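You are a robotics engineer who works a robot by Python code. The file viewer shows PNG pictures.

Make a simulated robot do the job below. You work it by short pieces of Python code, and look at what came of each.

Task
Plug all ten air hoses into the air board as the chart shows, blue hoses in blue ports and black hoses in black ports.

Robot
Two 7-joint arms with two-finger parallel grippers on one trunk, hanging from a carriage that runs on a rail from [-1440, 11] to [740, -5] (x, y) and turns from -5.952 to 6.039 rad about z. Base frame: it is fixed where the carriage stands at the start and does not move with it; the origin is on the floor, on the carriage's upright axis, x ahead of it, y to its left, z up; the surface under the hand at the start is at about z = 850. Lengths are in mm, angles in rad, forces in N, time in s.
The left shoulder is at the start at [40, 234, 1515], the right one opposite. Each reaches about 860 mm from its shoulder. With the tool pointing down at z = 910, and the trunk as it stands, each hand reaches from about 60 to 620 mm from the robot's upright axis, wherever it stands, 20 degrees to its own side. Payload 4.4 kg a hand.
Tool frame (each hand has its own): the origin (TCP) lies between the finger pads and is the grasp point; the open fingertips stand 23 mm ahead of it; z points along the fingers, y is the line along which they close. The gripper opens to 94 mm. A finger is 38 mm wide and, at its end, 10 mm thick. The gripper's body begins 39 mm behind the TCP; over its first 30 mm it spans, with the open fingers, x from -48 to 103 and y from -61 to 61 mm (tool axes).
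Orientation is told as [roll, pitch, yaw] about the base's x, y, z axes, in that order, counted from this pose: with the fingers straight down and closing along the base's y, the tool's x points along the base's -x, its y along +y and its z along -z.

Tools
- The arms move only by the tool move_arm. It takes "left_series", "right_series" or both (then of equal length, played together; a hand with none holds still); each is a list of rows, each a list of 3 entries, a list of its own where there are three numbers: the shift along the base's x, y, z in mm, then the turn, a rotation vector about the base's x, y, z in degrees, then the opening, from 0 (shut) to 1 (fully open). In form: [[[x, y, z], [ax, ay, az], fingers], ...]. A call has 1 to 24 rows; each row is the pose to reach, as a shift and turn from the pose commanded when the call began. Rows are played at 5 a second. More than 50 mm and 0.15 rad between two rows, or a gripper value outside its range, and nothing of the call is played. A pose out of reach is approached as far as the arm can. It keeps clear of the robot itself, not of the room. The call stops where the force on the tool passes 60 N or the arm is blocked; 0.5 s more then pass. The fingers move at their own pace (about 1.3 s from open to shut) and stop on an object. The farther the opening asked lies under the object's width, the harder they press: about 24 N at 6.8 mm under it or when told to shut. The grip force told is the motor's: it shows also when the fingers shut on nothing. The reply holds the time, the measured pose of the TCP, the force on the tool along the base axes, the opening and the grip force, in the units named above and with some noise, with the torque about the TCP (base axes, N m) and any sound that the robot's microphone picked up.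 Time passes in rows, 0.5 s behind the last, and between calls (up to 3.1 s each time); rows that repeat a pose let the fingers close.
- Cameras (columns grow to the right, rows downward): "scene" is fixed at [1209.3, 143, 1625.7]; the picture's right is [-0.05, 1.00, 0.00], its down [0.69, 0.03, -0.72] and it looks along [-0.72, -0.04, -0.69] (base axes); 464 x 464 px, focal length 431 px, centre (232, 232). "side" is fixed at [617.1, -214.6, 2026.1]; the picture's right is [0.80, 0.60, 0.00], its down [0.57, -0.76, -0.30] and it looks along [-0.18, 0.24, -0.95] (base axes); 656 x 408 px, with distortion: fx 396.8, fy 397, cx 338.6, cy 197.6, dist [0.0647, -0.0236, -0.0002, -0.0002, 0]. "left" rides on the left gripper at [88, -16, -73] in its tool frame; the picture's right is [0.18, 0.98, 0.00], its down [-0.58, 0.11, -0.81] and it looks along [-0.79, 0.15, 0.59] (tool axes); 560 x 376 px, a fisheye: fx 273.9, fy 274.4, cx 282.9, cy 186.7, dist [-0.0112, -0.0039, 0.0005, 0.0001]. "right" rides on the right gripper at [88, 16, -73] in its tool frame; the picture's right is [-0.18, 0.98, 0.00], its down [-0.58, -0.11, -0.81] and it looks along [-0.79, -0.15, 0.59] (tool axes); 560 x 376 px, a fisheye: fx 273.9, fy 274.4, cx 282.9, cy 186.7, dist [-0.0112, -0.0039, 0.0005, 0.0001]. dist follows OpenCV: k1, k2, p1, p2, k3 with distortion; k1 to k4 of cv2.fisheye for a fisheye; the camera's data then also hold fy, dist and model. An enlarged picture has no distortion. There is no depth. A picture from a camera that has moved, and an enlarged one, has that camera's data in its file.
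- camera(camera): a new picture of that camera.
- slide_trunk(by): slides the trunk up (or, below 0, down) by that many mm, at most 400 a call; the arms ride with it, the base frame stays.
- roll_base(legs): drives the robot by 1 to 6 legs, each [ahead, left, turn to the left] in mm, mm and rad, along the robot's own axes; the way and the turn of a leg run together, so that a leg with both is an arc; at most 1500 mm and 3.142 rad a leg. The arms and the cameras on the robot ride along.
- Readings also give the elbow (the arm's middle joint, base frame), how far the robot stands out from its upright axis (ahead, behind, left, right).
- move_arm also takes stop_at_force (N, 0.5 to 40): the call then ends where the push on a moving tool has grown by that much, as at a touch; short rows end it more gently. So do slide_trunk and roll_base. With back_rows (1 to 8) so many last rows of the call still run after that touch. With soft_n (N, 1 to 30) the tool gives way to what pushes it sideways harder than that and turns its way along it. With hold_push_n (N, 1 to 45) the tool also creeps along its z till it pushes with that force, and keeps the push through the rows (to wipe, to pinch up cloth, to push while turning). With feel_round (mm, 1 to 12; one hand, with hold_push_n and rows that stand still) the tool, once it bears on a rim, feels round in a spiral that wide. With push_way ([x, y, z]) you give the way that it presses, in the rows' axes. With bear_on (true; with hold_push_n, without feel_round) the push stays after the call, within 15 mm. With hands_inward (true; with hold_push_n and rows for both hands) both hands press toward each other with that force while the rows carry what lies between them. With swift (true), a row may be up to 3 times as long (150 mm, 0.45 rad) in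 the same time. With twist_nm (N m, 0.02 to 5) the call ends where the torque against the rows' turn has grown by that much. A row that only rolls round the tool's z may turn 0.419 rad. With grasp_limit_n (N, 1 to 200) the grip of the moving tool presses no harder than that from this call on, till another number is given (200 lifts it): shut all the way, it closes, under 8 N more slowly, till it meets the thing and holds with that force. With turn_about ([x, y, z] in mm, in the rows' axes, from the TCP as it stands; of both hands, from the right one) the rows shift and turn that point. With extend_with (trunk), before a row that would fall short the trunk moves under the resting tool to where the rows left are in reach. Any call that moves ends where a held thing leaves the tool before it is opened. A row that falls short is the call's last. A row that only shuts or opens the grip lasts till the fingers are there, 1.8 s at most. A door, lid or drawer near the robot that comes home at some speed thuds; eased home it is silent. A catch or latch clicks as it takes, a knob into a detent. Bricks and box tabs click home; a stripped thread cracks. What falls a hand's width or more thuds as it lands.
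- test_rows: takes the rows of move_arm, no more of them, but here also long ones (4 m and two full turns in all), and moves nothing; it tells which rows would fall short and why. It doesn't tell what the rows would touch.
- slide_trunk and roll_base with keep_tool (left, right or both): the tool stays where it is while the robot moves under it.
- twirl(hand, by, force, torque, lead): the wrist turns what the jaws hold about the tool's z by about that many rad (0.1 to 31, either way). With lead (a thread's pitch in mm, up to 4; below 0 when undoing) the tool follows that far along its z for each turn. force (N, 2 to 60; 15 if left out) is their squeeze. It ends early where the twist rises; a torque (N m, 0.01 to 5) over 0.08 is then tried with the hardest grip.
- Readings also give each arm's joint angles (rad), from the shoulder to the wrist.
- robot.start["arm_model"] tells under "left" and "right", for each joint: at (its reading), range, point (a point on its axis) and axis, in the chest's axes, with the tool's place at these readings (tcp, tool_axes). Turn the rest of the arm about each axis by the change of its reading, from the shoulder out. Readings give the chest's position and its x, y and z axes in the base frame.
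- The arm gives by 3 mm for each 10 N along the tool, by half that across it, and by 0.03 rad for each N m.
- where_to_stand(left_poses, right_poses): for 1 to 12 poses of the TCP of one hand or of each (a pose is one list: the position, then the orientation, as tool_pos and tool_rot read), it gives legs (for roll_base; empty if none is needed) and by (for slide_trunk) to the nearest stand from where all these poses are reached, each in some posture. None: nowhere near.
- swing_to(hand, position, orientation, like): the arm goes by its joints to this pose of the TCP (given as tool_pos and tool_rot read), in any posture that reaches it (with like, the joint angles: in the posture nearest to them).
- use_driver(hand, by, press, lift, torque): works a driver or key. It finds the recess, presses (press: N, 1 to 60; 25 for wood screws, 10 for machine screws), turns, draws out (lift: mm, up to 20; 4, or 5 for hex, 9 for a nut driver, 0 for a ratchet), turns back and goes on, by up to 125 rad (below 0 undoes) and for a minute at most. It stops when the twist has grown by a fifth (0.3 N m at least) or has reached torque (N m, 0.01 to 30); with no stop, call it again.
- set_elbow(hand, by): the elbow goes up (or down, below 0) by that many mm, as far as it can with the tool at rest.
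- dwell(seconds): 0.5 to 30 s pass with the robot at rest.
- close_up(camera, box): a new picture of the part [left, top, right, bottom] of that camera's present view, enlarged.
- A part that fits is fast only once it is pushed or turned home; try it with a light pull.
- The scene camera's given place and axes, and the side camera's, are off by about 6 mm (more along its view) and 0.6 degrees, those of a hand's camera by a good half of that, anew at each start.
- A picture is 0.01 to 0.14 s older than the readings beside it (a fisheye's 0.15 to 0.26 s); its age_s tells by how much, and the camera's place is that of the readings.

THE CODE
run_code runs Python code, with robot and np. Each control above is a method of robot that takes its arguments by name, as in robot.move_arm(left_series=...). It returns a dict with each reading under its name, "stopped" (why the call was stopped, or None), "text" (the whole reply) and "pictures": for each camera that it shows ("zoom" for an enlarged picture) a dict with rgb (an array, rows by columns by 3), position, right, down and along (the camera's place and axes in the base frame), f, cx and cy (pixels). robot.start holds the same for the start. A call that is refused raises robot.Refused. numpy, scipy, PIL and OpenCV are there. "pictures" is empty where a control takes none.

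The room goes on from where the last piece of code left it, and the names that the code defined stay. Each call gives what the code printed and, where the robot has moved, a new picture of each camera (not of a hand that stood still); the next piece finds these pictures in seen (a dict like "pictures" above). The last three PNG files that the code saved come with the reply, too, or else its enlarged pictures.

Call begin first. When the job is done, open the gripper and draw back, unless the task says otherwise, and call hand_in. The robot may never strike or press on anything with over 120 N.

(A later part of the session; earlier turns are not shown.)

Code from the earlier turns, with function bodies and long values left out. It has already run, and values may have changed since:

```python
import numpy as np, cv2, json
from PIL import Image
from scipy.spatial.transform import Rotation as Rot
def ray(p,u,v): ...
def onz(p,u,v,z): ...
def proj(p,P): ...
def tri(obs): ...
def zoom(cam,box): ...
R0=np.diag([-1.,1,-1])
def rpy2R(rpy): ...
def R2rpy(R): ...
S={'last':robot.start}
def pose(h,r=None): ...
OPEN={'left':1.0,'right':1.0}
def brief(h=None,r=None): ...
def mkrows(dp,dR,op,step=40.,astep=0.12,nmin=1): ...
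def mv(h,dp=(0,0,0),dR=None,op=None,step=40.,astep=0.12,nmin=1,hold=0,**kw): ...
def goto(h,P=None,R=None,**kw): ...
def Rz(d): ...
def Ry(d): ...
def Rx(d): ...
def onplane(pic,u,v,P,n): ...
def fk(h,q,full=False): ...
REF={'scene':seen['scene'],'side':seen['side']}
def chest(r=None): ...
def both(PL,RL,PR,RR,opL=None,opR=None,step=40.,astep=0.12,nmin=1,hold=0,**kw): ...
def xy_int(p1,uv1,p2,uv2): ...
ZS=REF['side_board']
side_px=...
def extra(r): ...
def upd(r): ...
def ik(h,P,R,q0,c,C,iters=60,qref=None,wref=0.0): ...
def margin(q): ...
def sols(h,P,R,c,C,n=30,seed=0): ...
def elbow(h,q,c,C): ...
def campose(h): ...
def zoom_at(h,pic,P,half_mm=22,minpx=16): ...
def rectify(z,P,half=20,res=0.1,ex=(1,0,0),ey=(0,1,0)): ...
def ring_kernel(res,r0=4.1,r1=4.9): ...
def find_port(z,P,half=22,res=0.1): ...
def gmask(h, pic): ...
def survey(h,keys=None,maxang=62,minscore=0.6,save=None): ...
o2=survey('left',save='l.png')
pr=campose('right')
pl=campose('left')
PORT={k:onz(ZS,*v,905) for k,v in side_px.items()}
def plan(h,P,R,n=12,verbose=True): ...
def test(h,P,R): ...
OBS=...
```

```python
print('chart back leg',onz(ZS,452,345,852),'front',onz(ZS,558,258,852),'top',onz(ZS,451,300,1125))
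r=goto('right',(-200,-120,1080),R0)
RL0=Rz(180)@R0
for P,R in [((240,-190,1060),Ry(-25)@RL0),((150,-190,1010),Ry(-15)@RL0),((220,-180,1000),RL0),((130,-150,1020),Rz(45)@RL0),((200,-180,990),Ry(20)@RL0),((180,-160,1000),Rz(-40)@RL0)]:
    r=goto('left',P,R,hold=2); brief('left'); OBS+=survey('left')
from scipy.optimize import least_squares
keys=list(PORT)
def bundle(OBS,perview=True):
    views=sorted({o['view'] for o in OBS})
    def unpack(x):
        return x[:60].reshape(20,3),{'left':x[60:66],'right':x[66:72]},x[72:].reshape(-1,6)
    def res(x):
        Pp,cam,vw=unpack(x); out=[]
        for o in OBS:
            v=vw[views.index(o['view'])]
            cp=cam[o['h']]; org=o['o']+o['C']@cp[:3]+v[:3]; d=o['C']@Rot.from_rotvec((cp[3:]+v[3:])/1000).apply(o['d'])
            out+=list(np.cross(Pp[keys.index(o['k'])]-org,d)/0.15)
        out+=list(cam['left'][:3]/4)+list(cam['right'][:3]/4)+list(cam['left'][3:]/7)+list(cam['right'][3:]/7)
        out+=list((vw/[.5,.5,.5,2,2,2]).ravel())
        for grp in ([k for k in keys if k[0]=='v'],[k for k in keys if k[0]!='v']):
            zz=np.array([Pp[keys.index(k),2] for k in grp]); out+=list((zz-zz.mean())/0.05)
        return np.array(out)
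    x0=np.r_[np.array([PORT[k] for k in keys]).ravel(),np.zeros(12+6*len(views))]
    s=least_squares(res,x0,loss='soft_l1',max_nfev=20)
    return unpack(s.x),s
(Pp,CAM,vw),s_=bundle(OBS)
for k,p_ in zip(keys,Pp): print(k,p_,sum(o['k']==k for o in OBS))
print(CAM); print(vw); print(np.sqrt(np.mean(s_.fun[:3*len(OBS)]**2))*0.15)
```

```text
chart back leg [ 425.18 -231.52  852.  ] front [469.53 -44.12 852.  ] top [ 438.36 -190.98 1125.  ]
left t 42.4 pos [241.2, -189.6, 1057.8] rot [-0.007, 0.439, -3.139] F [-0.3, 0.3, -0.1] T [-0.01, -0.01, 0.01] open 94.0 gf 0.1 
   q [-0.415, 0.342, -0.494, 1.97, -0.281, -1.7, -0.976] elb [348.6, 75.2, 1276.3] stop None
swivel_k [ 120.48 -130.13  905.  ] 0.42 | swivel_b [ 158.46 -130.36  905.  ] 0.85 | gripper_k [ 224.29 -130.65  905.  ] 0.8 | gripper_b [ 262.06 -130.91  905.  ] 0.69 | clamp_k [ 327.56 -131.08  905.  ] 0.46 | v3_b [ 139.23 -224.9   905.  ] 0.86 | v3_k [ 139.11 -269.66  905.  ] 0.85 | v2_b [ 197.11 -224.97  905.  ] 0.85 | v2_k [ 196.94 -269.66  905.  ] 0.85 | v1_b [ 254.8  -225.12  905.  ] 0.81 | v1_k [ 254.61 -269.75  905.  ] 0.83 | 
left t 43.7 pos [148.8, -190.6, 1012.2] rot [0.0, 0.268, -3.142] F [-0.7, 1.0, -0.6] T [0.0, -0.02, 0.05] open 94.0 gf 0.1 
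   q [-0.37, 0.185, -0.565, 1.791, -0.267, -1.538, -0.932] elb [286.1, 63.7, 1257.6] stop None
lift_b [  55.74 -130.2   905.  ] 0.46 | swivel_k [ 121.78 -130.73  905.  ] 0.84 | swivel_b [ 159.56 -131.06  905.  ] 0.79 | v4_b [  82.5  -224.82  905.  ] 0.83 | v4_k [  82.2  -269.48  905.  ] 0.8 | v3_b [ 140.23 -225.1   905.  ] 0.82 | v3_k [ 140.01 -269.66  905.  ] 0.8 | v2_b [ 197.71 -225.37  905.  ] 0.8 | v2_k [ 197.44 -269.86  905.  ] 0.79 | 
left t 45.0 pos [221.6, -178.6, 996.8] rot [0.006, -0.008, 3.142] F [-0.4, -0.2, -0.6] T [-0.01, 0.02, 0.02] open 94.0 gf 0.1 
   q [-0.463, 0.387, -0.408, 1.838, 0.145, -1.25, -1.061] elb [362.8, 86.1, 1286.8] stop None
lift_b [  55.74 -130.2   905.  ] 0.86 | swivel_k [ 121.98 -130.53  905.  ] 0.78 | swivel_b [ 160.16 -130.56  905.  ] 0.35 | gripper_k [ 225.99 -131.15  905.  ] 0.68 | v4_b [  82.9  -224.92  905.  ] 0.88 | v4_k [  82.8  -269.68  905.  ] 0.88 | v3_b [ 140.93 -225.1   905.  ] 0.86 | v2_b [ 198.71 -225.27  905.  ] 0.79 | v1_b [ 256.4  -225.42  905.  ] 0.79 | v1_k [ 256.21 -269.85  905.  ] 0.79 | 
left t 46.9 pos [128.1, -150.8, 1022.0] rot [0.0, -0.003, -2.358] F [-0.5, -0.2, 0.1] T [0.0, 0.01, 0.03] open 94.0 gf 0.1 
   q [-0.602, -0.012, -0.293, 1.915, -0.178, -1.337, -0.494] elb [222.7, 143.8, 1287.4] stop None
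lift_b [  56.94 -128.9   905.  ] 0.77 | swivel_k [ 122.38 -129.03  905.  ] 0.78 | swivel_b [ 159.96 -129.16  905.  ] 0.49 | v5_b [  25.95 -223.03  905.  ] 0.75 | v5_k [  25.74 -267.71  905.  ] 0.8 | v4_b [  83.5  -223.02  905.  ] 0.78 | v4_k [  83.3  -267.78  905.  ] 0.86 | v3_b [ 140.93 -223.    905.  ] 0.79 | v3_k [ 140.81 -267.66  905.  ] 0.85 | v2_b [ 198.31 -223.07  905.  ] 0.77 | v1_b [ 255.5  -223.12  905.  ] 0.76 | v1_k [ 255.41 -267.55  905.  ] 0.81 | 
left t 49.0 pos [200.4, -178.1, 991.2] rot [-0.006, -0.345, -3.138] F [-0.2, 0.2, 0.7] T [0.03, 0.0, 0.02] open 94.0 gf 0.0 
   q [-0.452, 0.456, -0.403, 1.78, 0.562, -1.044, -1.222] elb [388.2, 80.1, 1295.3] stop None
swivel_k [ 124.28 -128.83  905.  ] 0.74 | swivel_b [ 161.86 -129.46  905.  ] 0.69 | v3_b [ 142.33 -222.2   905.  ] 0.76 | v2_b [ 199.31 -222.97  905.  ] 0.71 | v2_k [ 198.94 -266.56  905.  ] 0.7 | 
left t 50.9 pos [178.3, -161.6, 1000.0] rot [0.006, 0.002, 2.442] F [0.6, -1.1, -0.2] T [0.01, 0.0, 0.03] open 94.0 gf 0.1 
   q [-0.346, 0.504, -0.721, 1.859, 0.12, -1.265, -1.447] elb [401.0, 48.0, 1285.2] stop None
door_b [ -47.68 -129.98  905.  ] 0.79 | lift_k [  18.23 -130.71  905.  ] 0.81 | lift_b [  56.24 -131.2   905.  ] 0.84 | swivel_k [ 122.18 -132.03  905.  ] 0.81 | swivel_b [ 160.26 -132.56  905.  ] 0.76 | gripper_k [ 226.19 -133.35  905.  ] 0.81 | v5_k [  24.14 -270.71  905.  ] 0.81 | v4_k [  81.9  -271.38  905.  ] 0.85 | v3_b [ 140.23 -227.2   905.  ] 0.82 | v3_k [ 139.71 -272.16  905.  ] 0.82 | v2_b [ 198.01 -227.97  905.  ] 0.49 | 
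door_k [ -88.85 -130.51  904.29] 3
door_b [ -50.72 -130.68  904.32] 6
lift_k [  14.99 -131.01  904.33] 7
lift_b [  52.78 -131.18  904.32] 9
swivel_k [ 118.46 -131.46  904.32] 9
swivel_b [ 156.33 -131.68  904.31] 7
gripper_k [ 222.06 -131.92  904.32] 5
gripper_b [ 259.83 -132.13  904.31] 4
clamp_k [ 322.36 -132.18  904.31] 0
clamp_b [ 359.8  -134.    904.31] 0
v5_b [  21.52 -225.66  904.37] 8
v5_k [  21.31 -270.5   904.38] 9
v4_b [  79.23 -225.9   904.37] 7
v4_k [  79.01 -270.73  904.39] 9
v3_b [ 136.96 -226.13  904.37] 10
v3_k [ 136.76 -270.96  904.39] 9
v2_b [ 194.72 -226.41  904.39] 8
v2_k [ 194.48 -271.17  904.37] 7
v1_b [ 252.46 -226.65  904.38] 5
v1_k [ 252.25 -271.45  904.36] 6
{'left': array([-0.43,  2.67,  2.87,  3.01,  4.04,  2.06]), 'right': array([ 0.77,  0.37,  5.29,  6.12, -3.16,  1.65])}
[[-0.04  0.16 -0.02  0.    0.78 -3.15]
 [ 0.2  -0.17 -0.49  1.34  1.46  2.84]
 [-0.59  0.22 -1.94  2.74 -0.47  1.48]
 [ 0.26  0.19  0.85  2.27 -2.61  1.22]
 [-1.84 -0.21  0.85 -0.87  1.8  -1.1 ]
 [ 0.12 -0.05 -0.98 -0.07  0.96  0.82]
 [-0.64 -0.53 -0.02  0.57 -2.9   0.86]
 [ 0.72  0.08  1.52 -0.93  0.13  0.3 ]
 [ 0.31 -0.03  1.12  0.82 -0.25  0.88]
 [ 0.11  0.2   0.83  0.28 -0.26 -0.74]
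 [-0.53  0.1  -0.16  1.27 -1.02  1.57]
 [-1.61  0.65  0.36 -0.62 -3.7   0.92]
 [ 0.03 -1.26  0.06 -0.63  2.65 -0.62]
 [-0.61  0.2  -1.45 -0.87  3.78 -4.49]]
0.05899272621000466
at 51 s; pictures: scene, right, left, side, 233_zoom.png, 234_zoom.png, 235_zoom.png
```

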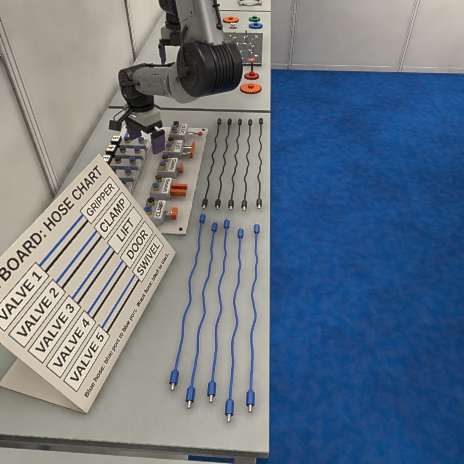

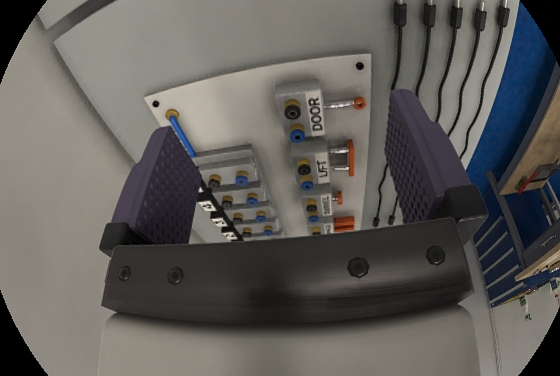

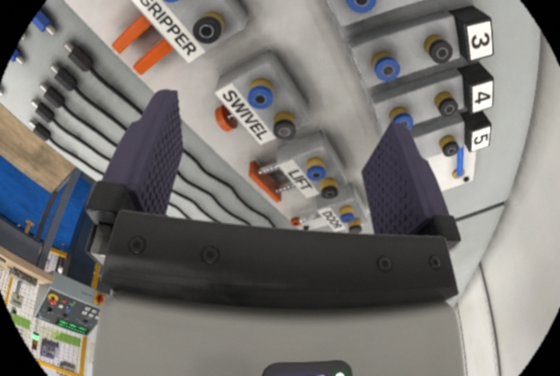

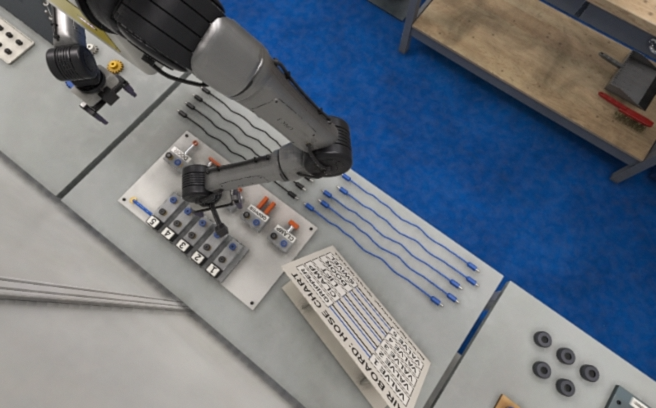

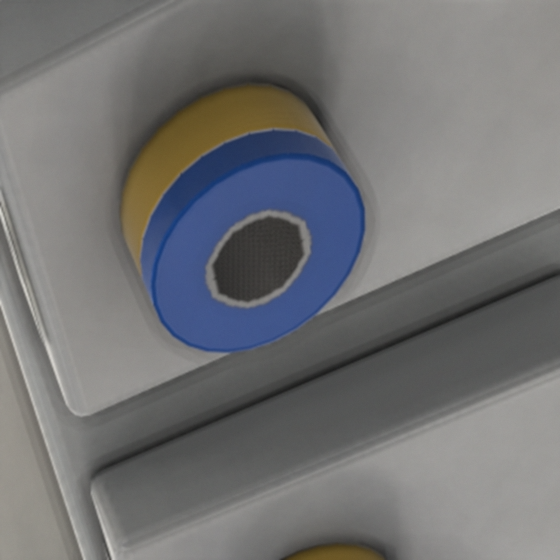

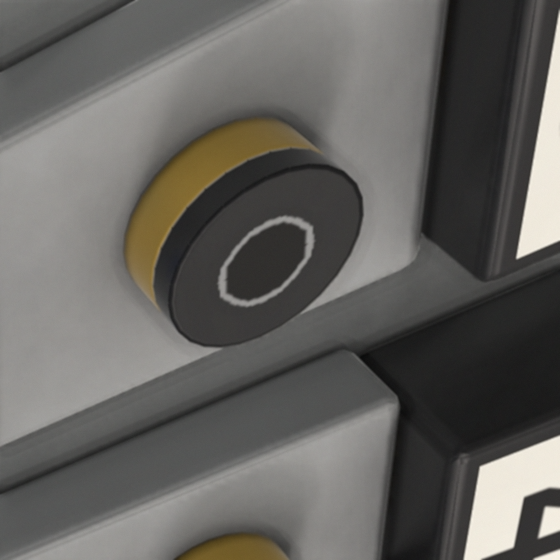

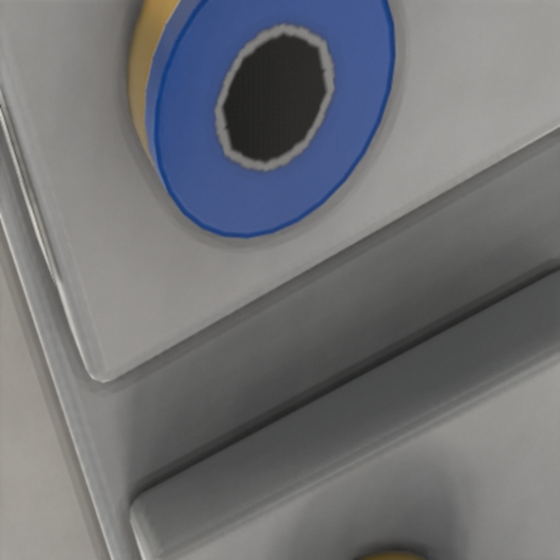

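```python
r=goto('left',(200,-180,1020),RL0)
print(r['time'],r['left_tool_pos'],r['left_tool_rot'],r['chest position'])
for i in range(10):
    r=upd(robot.dwell(seconds=0.5)); print(r['time'],r['left_tool_pos'],r['left_tool_rot'],r['chest position'],r['left_ft_force'])
for i in range(4):
    p_=campose('left'); print(p_['position'],p_['along']*100,p_['age_s'])
```

```text
52.6 [201.7, -181.9, 1019.8] [-0.003, -0.001, -3.137] [1.2, -0.7, 1614.2]
53.1 [201.3, -181.6, 1019.7] [-0.002, 0.001, -3.137] [1.2, -0.6, 1614.2] [0.8, 0.7, -0.1]
53.6 [201.3, -181.6, 1019.7] [-0.002, 0.001, -3.137] [1.2, -0.6, 1614.2] [-0.4, 0.8, -0.2]
54.1 [201.4, -181.6, 1019.7] [-0.002, 0.001, -3.137] [1.2, -0.6, 1614.2] [0.3, -0.6, -0.3]
54.6 [201.4, -181.6, 1019.7] [-0.002, 0.001, -3.137] [1.2, -0.6, 1614.2] [0.0, -0.1, -0.2]
55.1 [201.4, -181.6, 1019.7] [-0.002, 0.001, -3.137] [1.2, -0.6, 1614.2] [0.4, -0.2, -0.6]
55.6 [201.4, -181.6, 1019.7] [-0.002, 0.001, -3.137] [1.2, -0.6, 1614.2] [0.0, 0.0, 0.5]
56.1 [201.4, -181.6, 1019.7] [-0.002, 0.001, -3.137] [1.2, -0.6, 1614.2] [-0.1, 0.3, 0.1]
56.6 [201.4, -181.6, 1019.7] [-0.002, 0.001, -3.137] [1.2, -0.6, 1614.2] [-0.1, 0.2, -1.2]
57.1 [201.4, -181.6, 1019.7] [-0.002, 0.001, -3.137] [1.2, -0.6, 1614.2] [-0.5, 0.1, 0.2]
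57.7 [201.4, -181.6, 1019.7] [-0.002, 0.001, -3.137] [1.2, -0.6, 1614.2] [0.9, 0.2, 1.0]
[ 290.5 -164.  1091.6] [-79.28 -14.89 -59.11] 0.207
[ 290.5 -164.  1091.6] [-79.28 -14.89 -59.11] 0.207
[ 290.5 -164.  1091.6] [-79.28 -14.89 -59.11] 0.207
[ 290.5 -164.  1091.6] [-79.28 -14.89 -59.11] 0.207
at 58 s; pictures: scene, left, side
```

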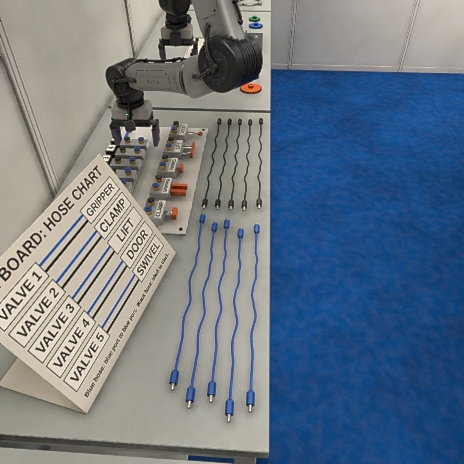

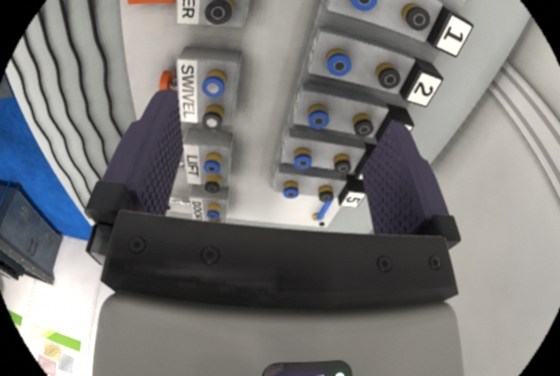

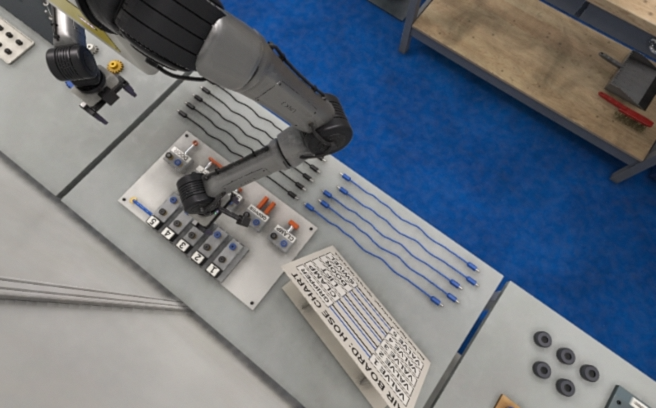

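```python
PORT={k:p_.copy() for k,p_ in zip(keys,Pp)}
PORT['clamp_k']=2*PORT['gripper_k']-PORT['swivel_k']; PORT['clamp_b']=2*PORT['gripper_b']-PORT['swivel_b']
def corr(h,pic):
    p=dict(pic); Cm=np.array([pic['right'],pic['down'],pic['along']]).T; cp=CAM[h]
    p['position']=np.array(pic['position'])+Cm@cp[:3]; C2=Cm@Rot.from_rotvec(cp[3:]/1000).as_matrix()
    p['right'],p['down'],p['along']=C2.T; return p
PHI=35.
def Rpick(a,phi=None):
    f=np.radians(PHI if phi is None else phi); a=np.array(a,float); a/=np.linalg.norm(a); up=np.array([0,0,1.])-a*a[2]; up/=np.linalg.norm(up)
    z=np.cos(f)*a-np.sin(f)*up; x=np.sin(f)*a+np.cos(f)*up
    return np.array([x,np.cross(z,x),z]).T
def Rins(psi,phi=None):
    f=np.radians(PHI if phi is None else phi); a=np.array([0,0,-1.]); up=np.array([np.cos(np.radians(psi)),np.sin(np.radians(psi)),0])
    z=np.cos(f)*a-np.sin(f)*up; x=np.sin(f)*a+np.cos(f)*up
    return np.array([x,np.cross(z,x),z]).T
W1=corr('left',campose('left'))
Image.fromarray(cv2.resize(W1['rgb'],None,fx=2,fy=2,interpolation=cv2.INTER_CUBIC)).save('w1.png')
r=goto('left',(260,-180,1090),Ry(-15)@RL0,hold=2)
W2=corr('left',campose('left'))
Image.fromarray(cv2.resize(W2['rgb'],None,fx=2,fy=2,interpolation=cv2.INTER_CUBIC)).save('w2.png')
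r=both((250,60,1060),RL0,(-230,60,1060),R0); brief()
plan('left',(270,90,990),Rpick((1,0,0))); plan('right',(-230,90,990),Rpick((-1,0,0)))
t=test('left',(270,90,990),Rpick((1,0,0)));t=test('right',(-230,90,990),Rpick((-1,0,0)))
```

```text
left t 60.6 pos [251.1, 59.7, 1059.2] rot [0.004, 0.001, -3.14] F [-0.9, -0.1, -0.2] T [0.0, 0.0, -0.03] open 94.0 gf 0.0 
   q [-1.089, 0.562, -0.421, 2.086, -0.178, -0.927, -0.771] elb [423.9, 229.4, 1440.8] stop None
right t 60.6 pos [-230.4, 57.3, 1059.3] rot [-0.002, -0.002, -0.001] F [0.2, -0.1, 0.8] T [0.03, -0.05, -0.03] open 93.8 gf 0.1 
   q [-0.922, 0.7, -0.674, 2.094, -0.225, -1.025, -0.55] elb [-457.2, 189.5, 1414.3] stop None
plan left [-0.87  0.11 -0.42  1.49 -1.09 -1.46 -0.51] err 0.0 margin 0.07 elbow [ 264.2   223.75 1352.95] miny 224.0
plan right [-0.74  0.2  -0.72  1.46 -0.94 -1.68 -0.41] err 0.0 margin 0.24 elbow [-287.79  196.93 1326.16] miny 197.0
every row is in reach
every row is in reach
at 61 s; pictures: scene, right, left, side, w1.png, w2.png
```

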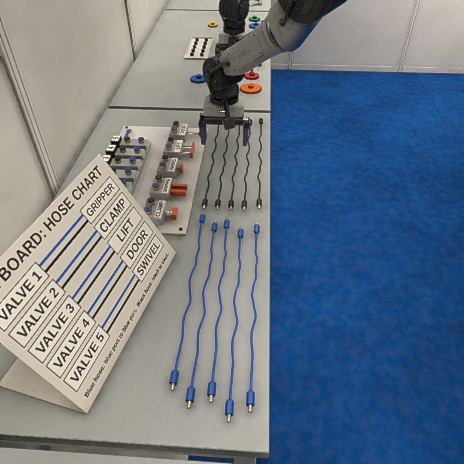

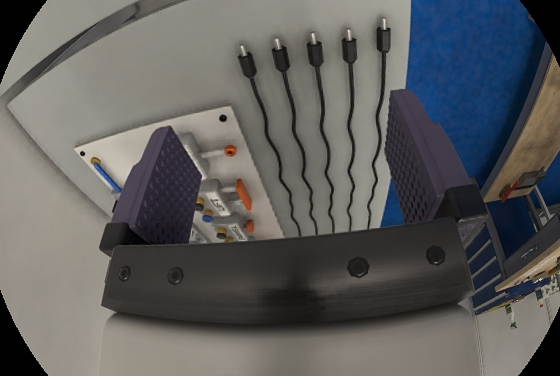

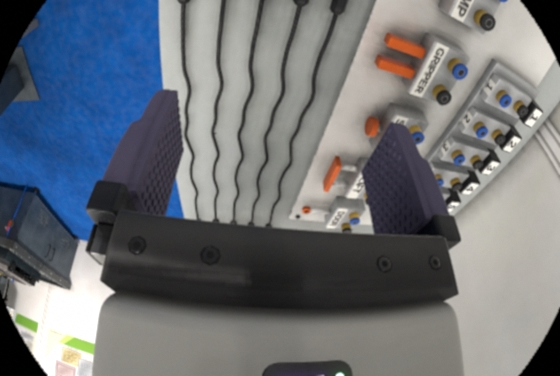

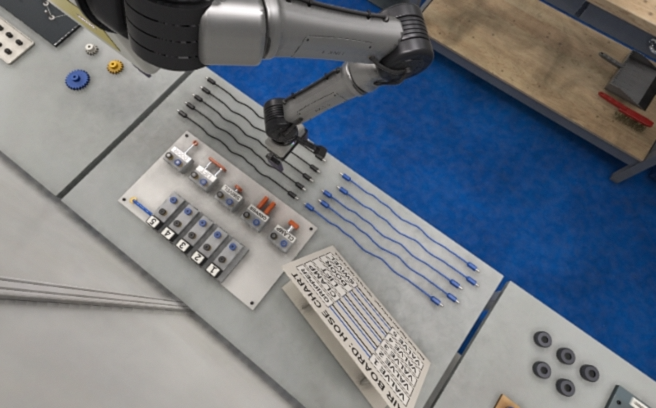

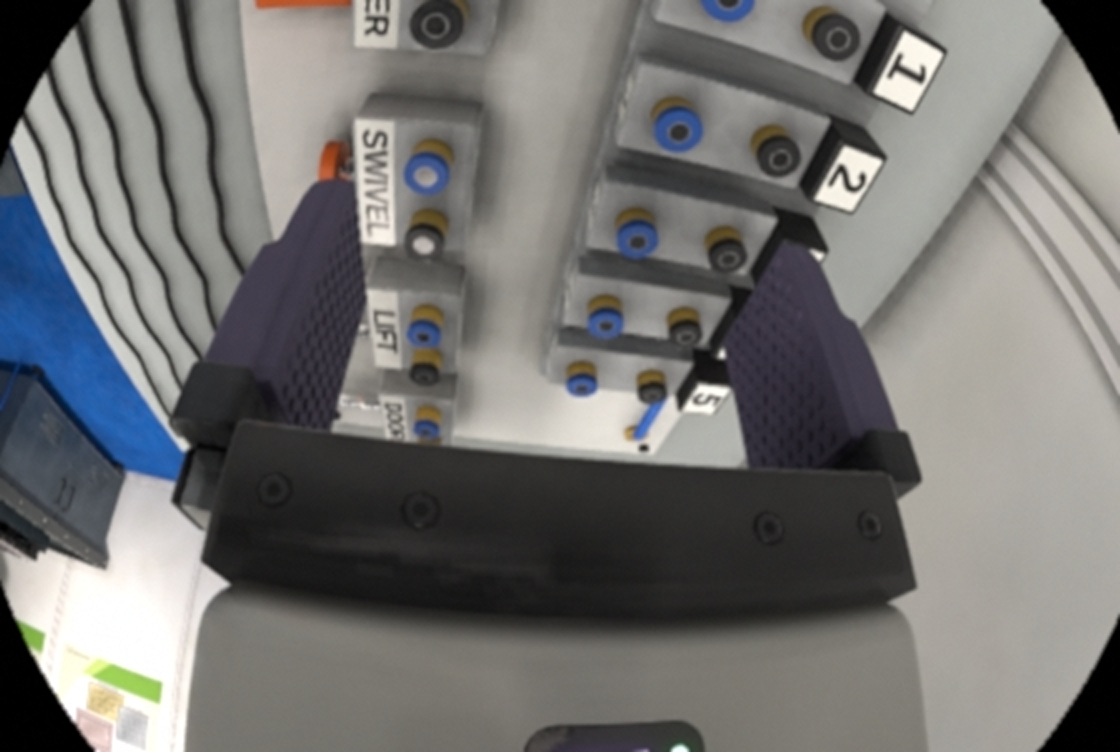

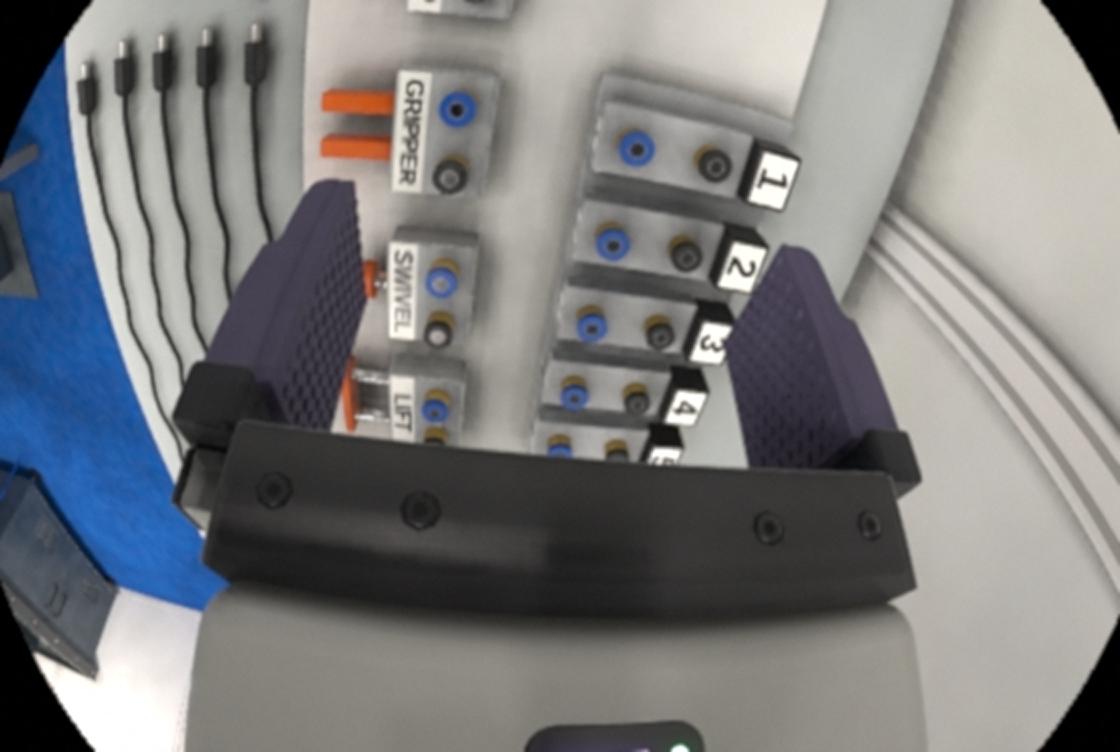

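```python
for u1 in [(500,78),(530,115),(550,145)]:
    print(xy_int(W1,u1,W2,(480,150)),xy_int(W1,u1,W2,(530,205)),xy_int(W1,u1,REF['side'],(50,290)))
print(onz(W1,497,78,852),onz(W2,440,112,852))
r=both((270,90,990),Rpick((1,0,0)),(-230,90,990),Rpick((-1,0,0)),hold=2); brief()
```

```text
[ 221.74 -469.    824.44] [ 218.49 -484.27  811.02] [ 228.43 -437.54  852.07]
[ 219.86 -474.79  895.25] [ 216.44 -490.66  885.19] [ 227.78 -437.91  918.62]
[ 217.03 -483.49  939.01] [ 213.36 -500.29  930.96] [ 226.84 -438.45  960.61]
[ 226.31 -432.98  852.  ] [ 234.1  -432.83  852.  ]
left t 62.8 pos [270.4, 91.5, 989.9] rot [-0.002, 0.962, 3.138] F [-0.6, 0.0, -0.2] T [0.01, -0.02, 0.0] open 94.0 gf 0.0 
   q [-0.867, 0.11, -0.426, 1.484, -1.094, -1.459, -0.508] elb [264.9, 224.1, 1352.6] stop None
right t 62.8 pos [-229.2, 91.8, 989.4] rot [0.01, 0.967, 0.007] F [0.2, 0.1, -0.1] T [-0.02, 0.0, 0.0] open 93.8 gf 0.0 
   q [-0.738, 0.202, -0.721, 1.45, -0.934, -1.688, -0.41] elb [-284.8, 194.8, 1324.9] stop None
at 63 s; pictures: scene, right, left, side
```

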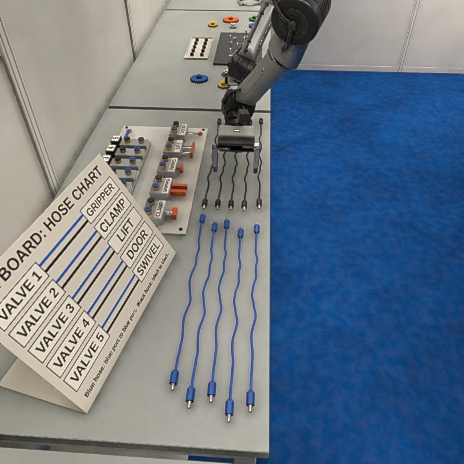

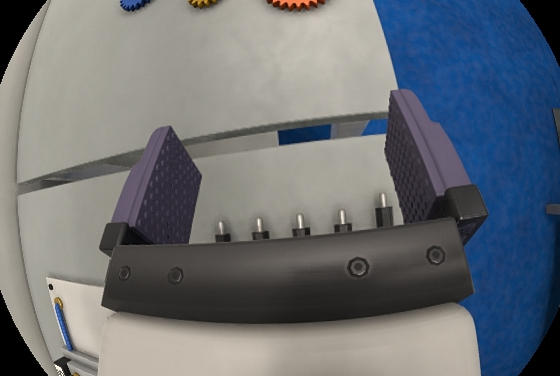

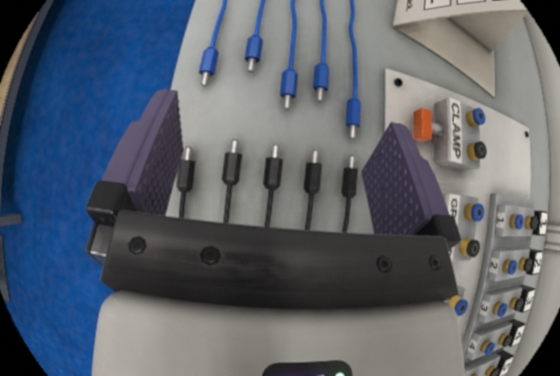

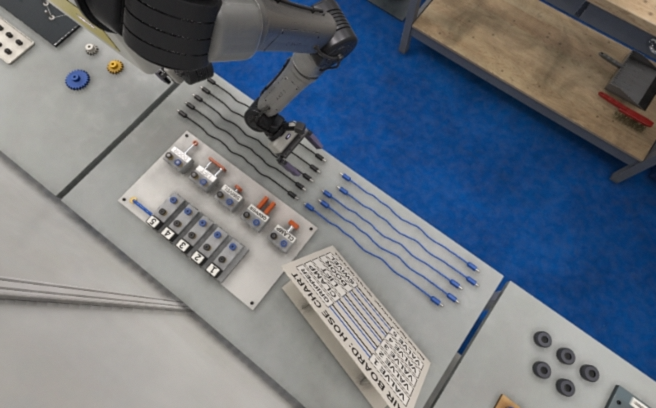

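```python
def czoom(h,P,half_mm=35):
    pic=campose(h); return corr(h,zoom_at(h,pic,P,half_mm))
def gridimg(z,P,half=35,res=0.1,ex=(1,0,0),ey=(0,-1,0),step=10):
    im,g=rectify(z,P,half,res,ex,ey); im=im.copy(); n=im.shape[0]
    for t in np.arange(-(half//step)*step,half+1,step):
        i=int(round((t+half)/res)); 
        cv2.line(im,(i,0),(i,12),(255,0,0),1); cv2.line(im,(0,i),(12,i),(255,0,0),1)
        cv2.putText(im,'%g'%t,(i+2,24),0,0.4,(255,0,0)); cv2.putText(im,'%g'%t,(14,i+4),0,0.4,(255,0,0))
    return im
pl=corr('left',campose('left'))
for uv in [(206,84),(251,72),(288,108),(321,101),(353,137),(188,147),(235,139),(275,145),(315,150),(352,156)]: print(onz(pl,*uv,860))
Pb=onz(pl,289,85,860); print(Pb)
zA=czoom('left',Pb); Image.fromarray(zA['rgb']).save('a.png')
r=mv('left',(60,-90,-30),hold=2)
zB=czoom('left',Pb); Image.fromarray(zB['rgb']).save('b.png')
Image.fromarray(np.hstack([gridimg(zA,Pb),gridimg(zB,Pb)])).save('c.png')
```

```text
[353.78 151.01 860.  ]
[370.78 111.06 860.  ]
[339.5   72.75 860.  ]
[351.81  41.99 860.  ]
[321.6    7.39 860.  ]
[293.24 157.98 860.  ]
[304.57 116.92 860.  ]
[303.36  81.   860.  ]
[303.6   44.08 860.  ]
[303.04   7.18 860.  ]
[362.71  74.04 860.  ]
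at 64 s; pictures: scene, left, side, a.png, b.png, c.png
```

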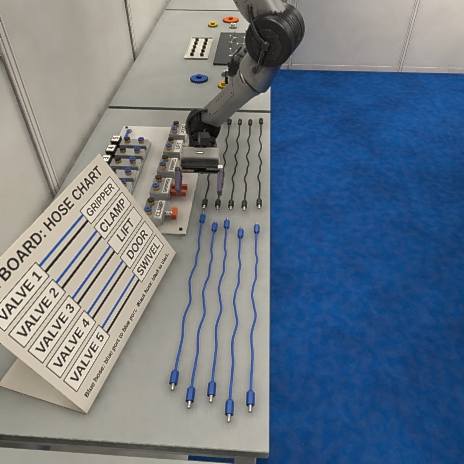

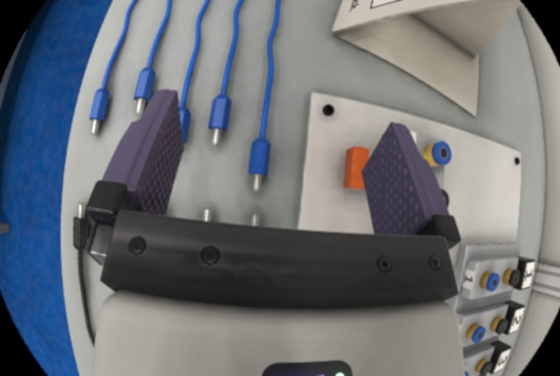

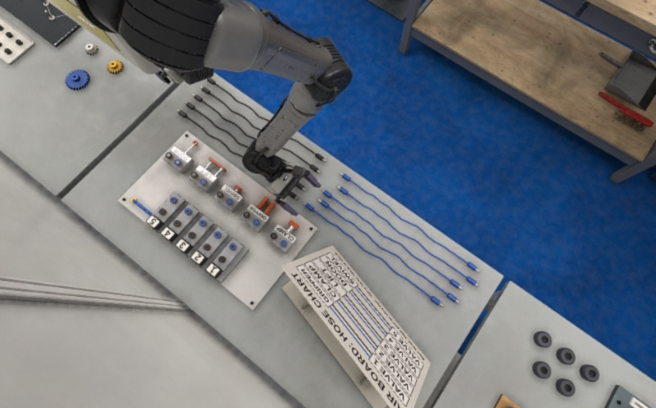

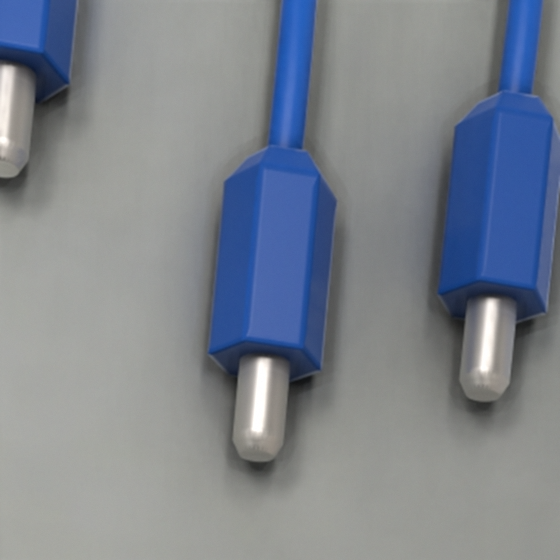

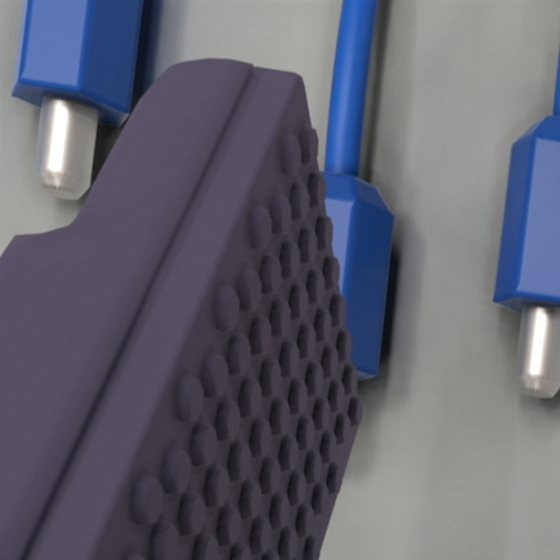

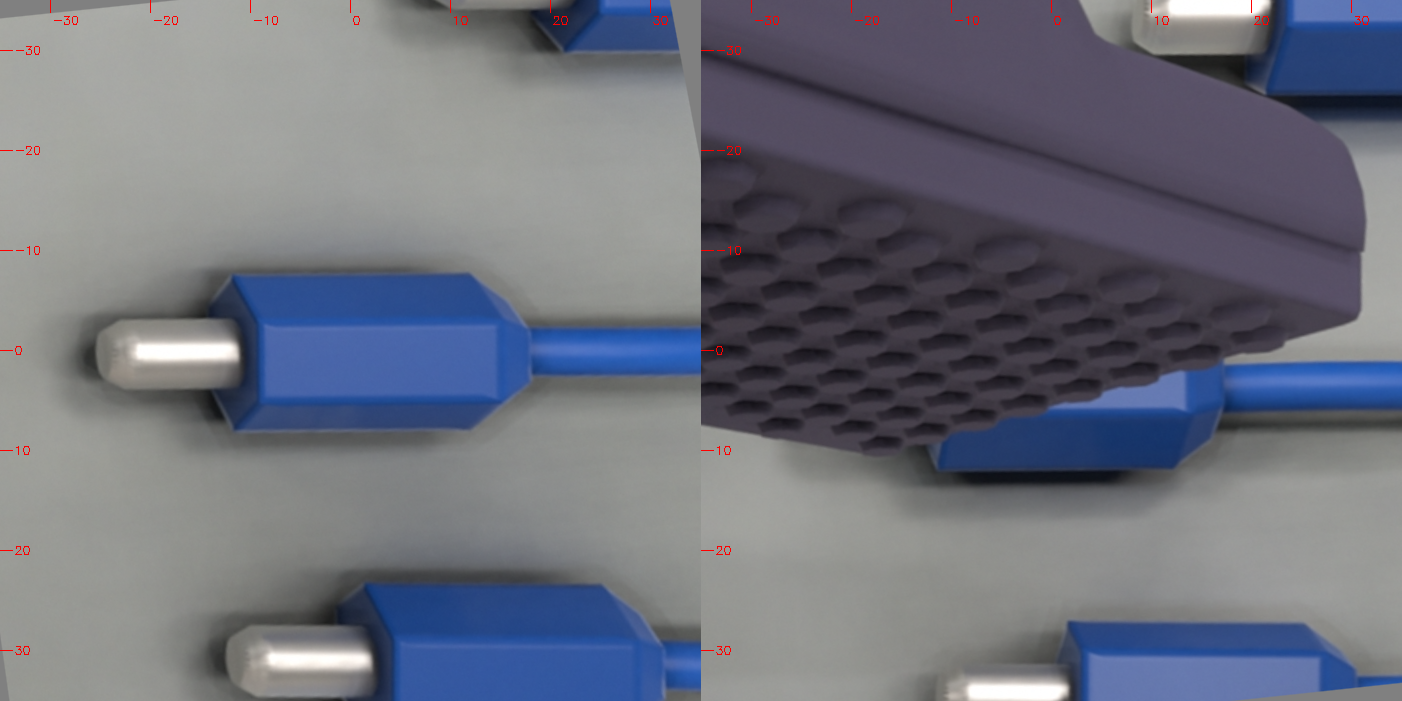

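```python
def gp(P,i,j,half=35,res=0.1): return np.array(P)+[i*res-half,-(j*res-half),0]
for (a_,b_) in [((367,583),(369,621)),((601,585),(604,624)),((471,429),(473,468)),((233,430),(237,469))]:
    print(tri([(zA,*proj(zA,gp(Pb,*a_))),(zB,*proj(zB,gp(Pb,*b_)))]))
PHI=32.
r=both((290,90,960),Rpick((1,0,0)),(-240,-30,960),Rpick((-1,0,0)),opL=0.3,opR=0.3,hold=4); brief()
```

```text
(array([367.11,  48.55, 852.12]), [np.float64(0.8359883826367978), np.float64(0.8359883826366388)])
(array([391.68,  48.27, 851.47]), [np.float64(0.7468783665608228), np.float64(0.7468783665606663)])
(array([377.95,  64.46, 851.94]), [np.float64(0.8024674983534489), np.float64(0.8024674983535203)])
(array([353.37,  64.34, 852.02]), [np.float64(0.7851987279980751), np.float64(0.7851987279980148)])
left t 65.7 pos [289.5, 89.9, 961.1] rot [-0.002, 1.011, -3.139] F [0.3, 0.7, 0.3] T [-0.01, 0.01, -0.01] open 28.3 gf 0.0 
   q [-0.791, 0.098, -0.398, 1.326, -1.103, -1.436, -0.447] elb [262.8, 199.3, 1334.3] stop None
right t 65.7 pos [-238.4, -31.1, 961.5] rot [0.002, 1.006, 0.001] F [-0.2, 0.3, -0.2] T [-0.02, -0.01, 0.01] open 28.6 gf 0.1 
   q [-0.513, 0.161, -0.658, 1.368, -0.883, -1.696, -0.574] elb [-271.8, 123.0, 1279.7] stop None
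at 66 s; pictures: scene, right, left, side
```

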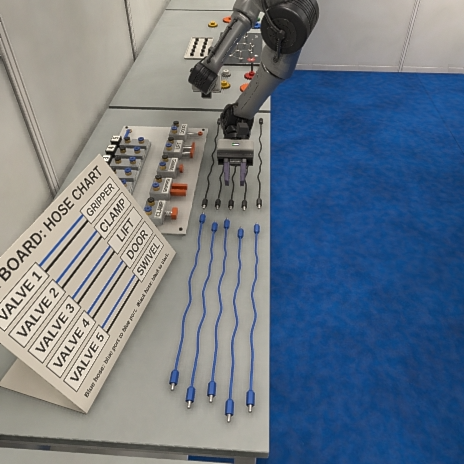

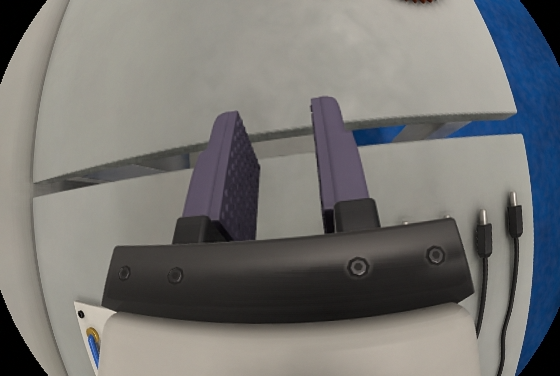

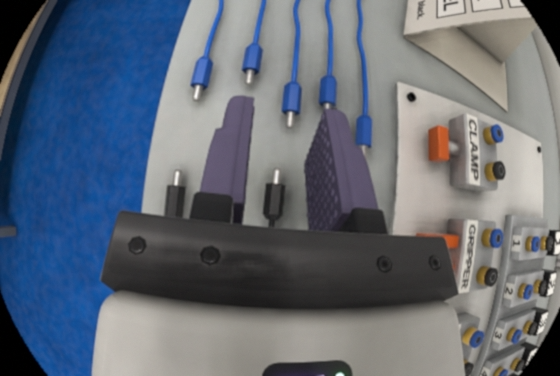

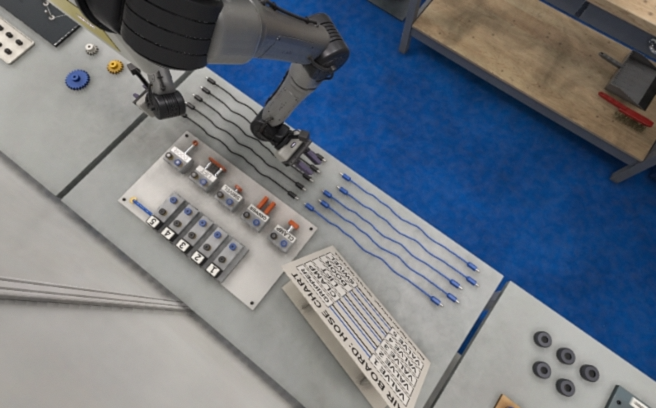

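```python
r=both((230,70,1000),Rpick((1,0,0)),(-230,70,1000),Rpick((-1,0,0)),opL=0.4,opR=0.4); brief()
r=upd(robot.slide_trunk(by=-20))
def drive(x,**kw):
    c,C=chest(); d=C.T@np.array([x-c[0],0,0]); 
    hd=np.arctan2(C[1,0],C[0,0]); turn=kw.pop('heading',-np.pi/2)-hd
    if abs(turn)<0.03: turn=0
    r=upd(robot.roll_base(legs=[[float(d[0]),float(d[1]),float(turn)]],**kw)); print('chest',r['chest position'],r['robot x, y, heading'],r['stopped']); return r
r=drive(585); brief()
```

```text
left t 66.8 pos [228.6, 69.5, 1001.7] rot [-0.003, 1.009, 3.138] F [0.0, 0.2, -0.6] T [0.01, 0.02, 0.04] open 37.6 gf 0.0 
   q [-0.834, 0.026, -0.459, 1.485, -1.171, -1.562, -0.552] elb [234.9, 214.5, 1344.1] stop None
right t 66.8 pos [-229.8, 71.6, 1002.4] rot [-0.002, 1.012, -0.005] F [0.2, 0.4, -0.1] T [0.03, 0.0, -0.01] open 37.6 gf 0.0 
   q [-0.728, 0.199, -0.707, 1.494, -0.962, -1.745, -0.463] elb [-286.8, 192.3, 1323.6] stop None
chest [587.8, -4.6, 1595.1] [587.3, -1.4, -1.574] None
left t 71.1 pos [816.1, 68.8, 980.4] rot [-0.001, 1.01, -3.137] F [0.1, -0.8, 0.1] T [0.0, -0.01, 0.04] open 37.6 gf 0.0 
   q [-0.834, 0.03, -0.459, 1.489, -1.169, -1.564, -0.553] elb [821.9, 217.0, 1321.7] stop None
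right t 71.1 pos [354.7, 63.4, 983.3] rot [0.001, 1.015, 0.01] F [-0.1, 0.0, 0.7] T [-0.02, 0.0, 0.01] open 37.6 gf 0.0 
   q [-0.73, 0.201, -0.709, 1.501, -0.962, -1.751, -0.466] elb [301.7, 185.2, 1301.7] stop None
at 71 s; pictures: scene, right, left, side
```

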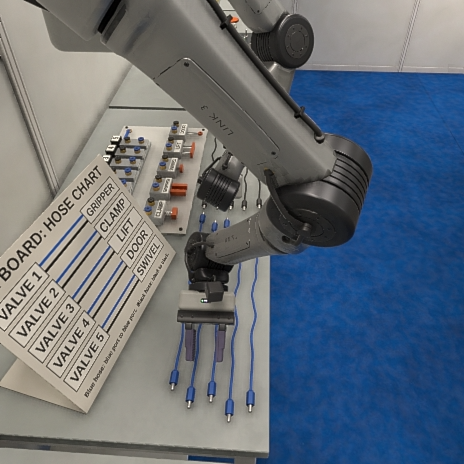

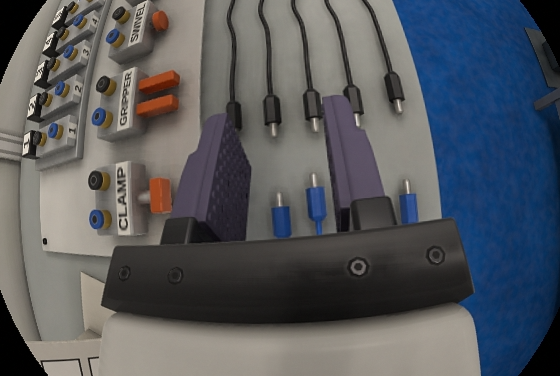

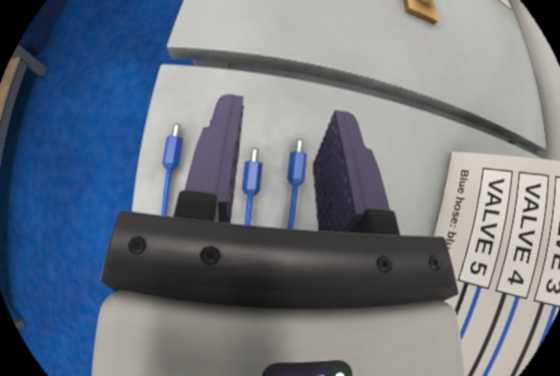

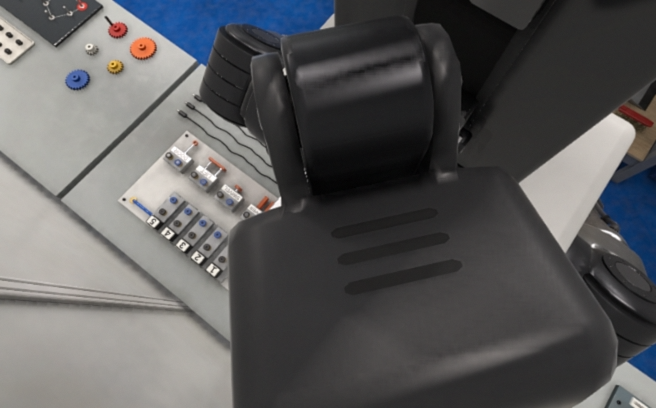

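```python
pl=corr('left',campose('left')); pr=corr('right',campose('right'))
print([onz(pl,*uv,852) for uv in [(176,124),(254,148),(299,139)]])
print([onz(pr,*uv,852) for uv in [(280,192),(313,173),(406,179)]])
print([onz(REF['scene'],*uv,852) for uv in [(173,390),(189,409),(211,402),(229,422),(251,411)]])
r=both((815,0,935),Rpick((1,0,0)),(372,8,935),Rpick((-1,0,0)),opL=0.4,opR=0.4,hold=2); brief()
```

```text
[array([862.95, 151.41, 852.  ]), array([849.01,  77.45, 852.  ]), array([862.99,  37.91, 852.  ])]
[array([355.15,  41.45, 852.  ]), array([341.63,  72.06, 852.  ]), array([355.53, 154.49, 852.  ])]
[array([834.17,  13.78, 852.  ]), array([868.71,  48.17, 852.  ]), array([853.76,  87.04, 852.  ]), array([888.57, 122.09, 852.  ]), array([866.91, 160.86, 852.  ])]
left t 72.4 pos [815.2, -0.2, 936.6] rot [-0.002, 1.013, 3.142] F [0.1, -0.3, -0.2] T [0.0, -0.01, 0.01] open 37.6 gf 0.1 
   q [-0.641, -0.009, -0.426, 1.319, -1.134, -1.532, -0.595] elb [807.8, 154.5, 1279.7] stop None
right t 72.4 pos [373.5, 10.6, 934.1] rot [-0.002, 1.01, -0.003] F [-0.1, -0.4, 0.3] T [0.04, -0.02, -0.02] open 37.6 gf 0.1 
   q [-0.559, 0.108, -0.684, 1.288, -0.927, -1.688, -0.469] elb [333.9, 133.6, 1264.1] stop None
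at 72 s; pictures: scene, right, left, side
```

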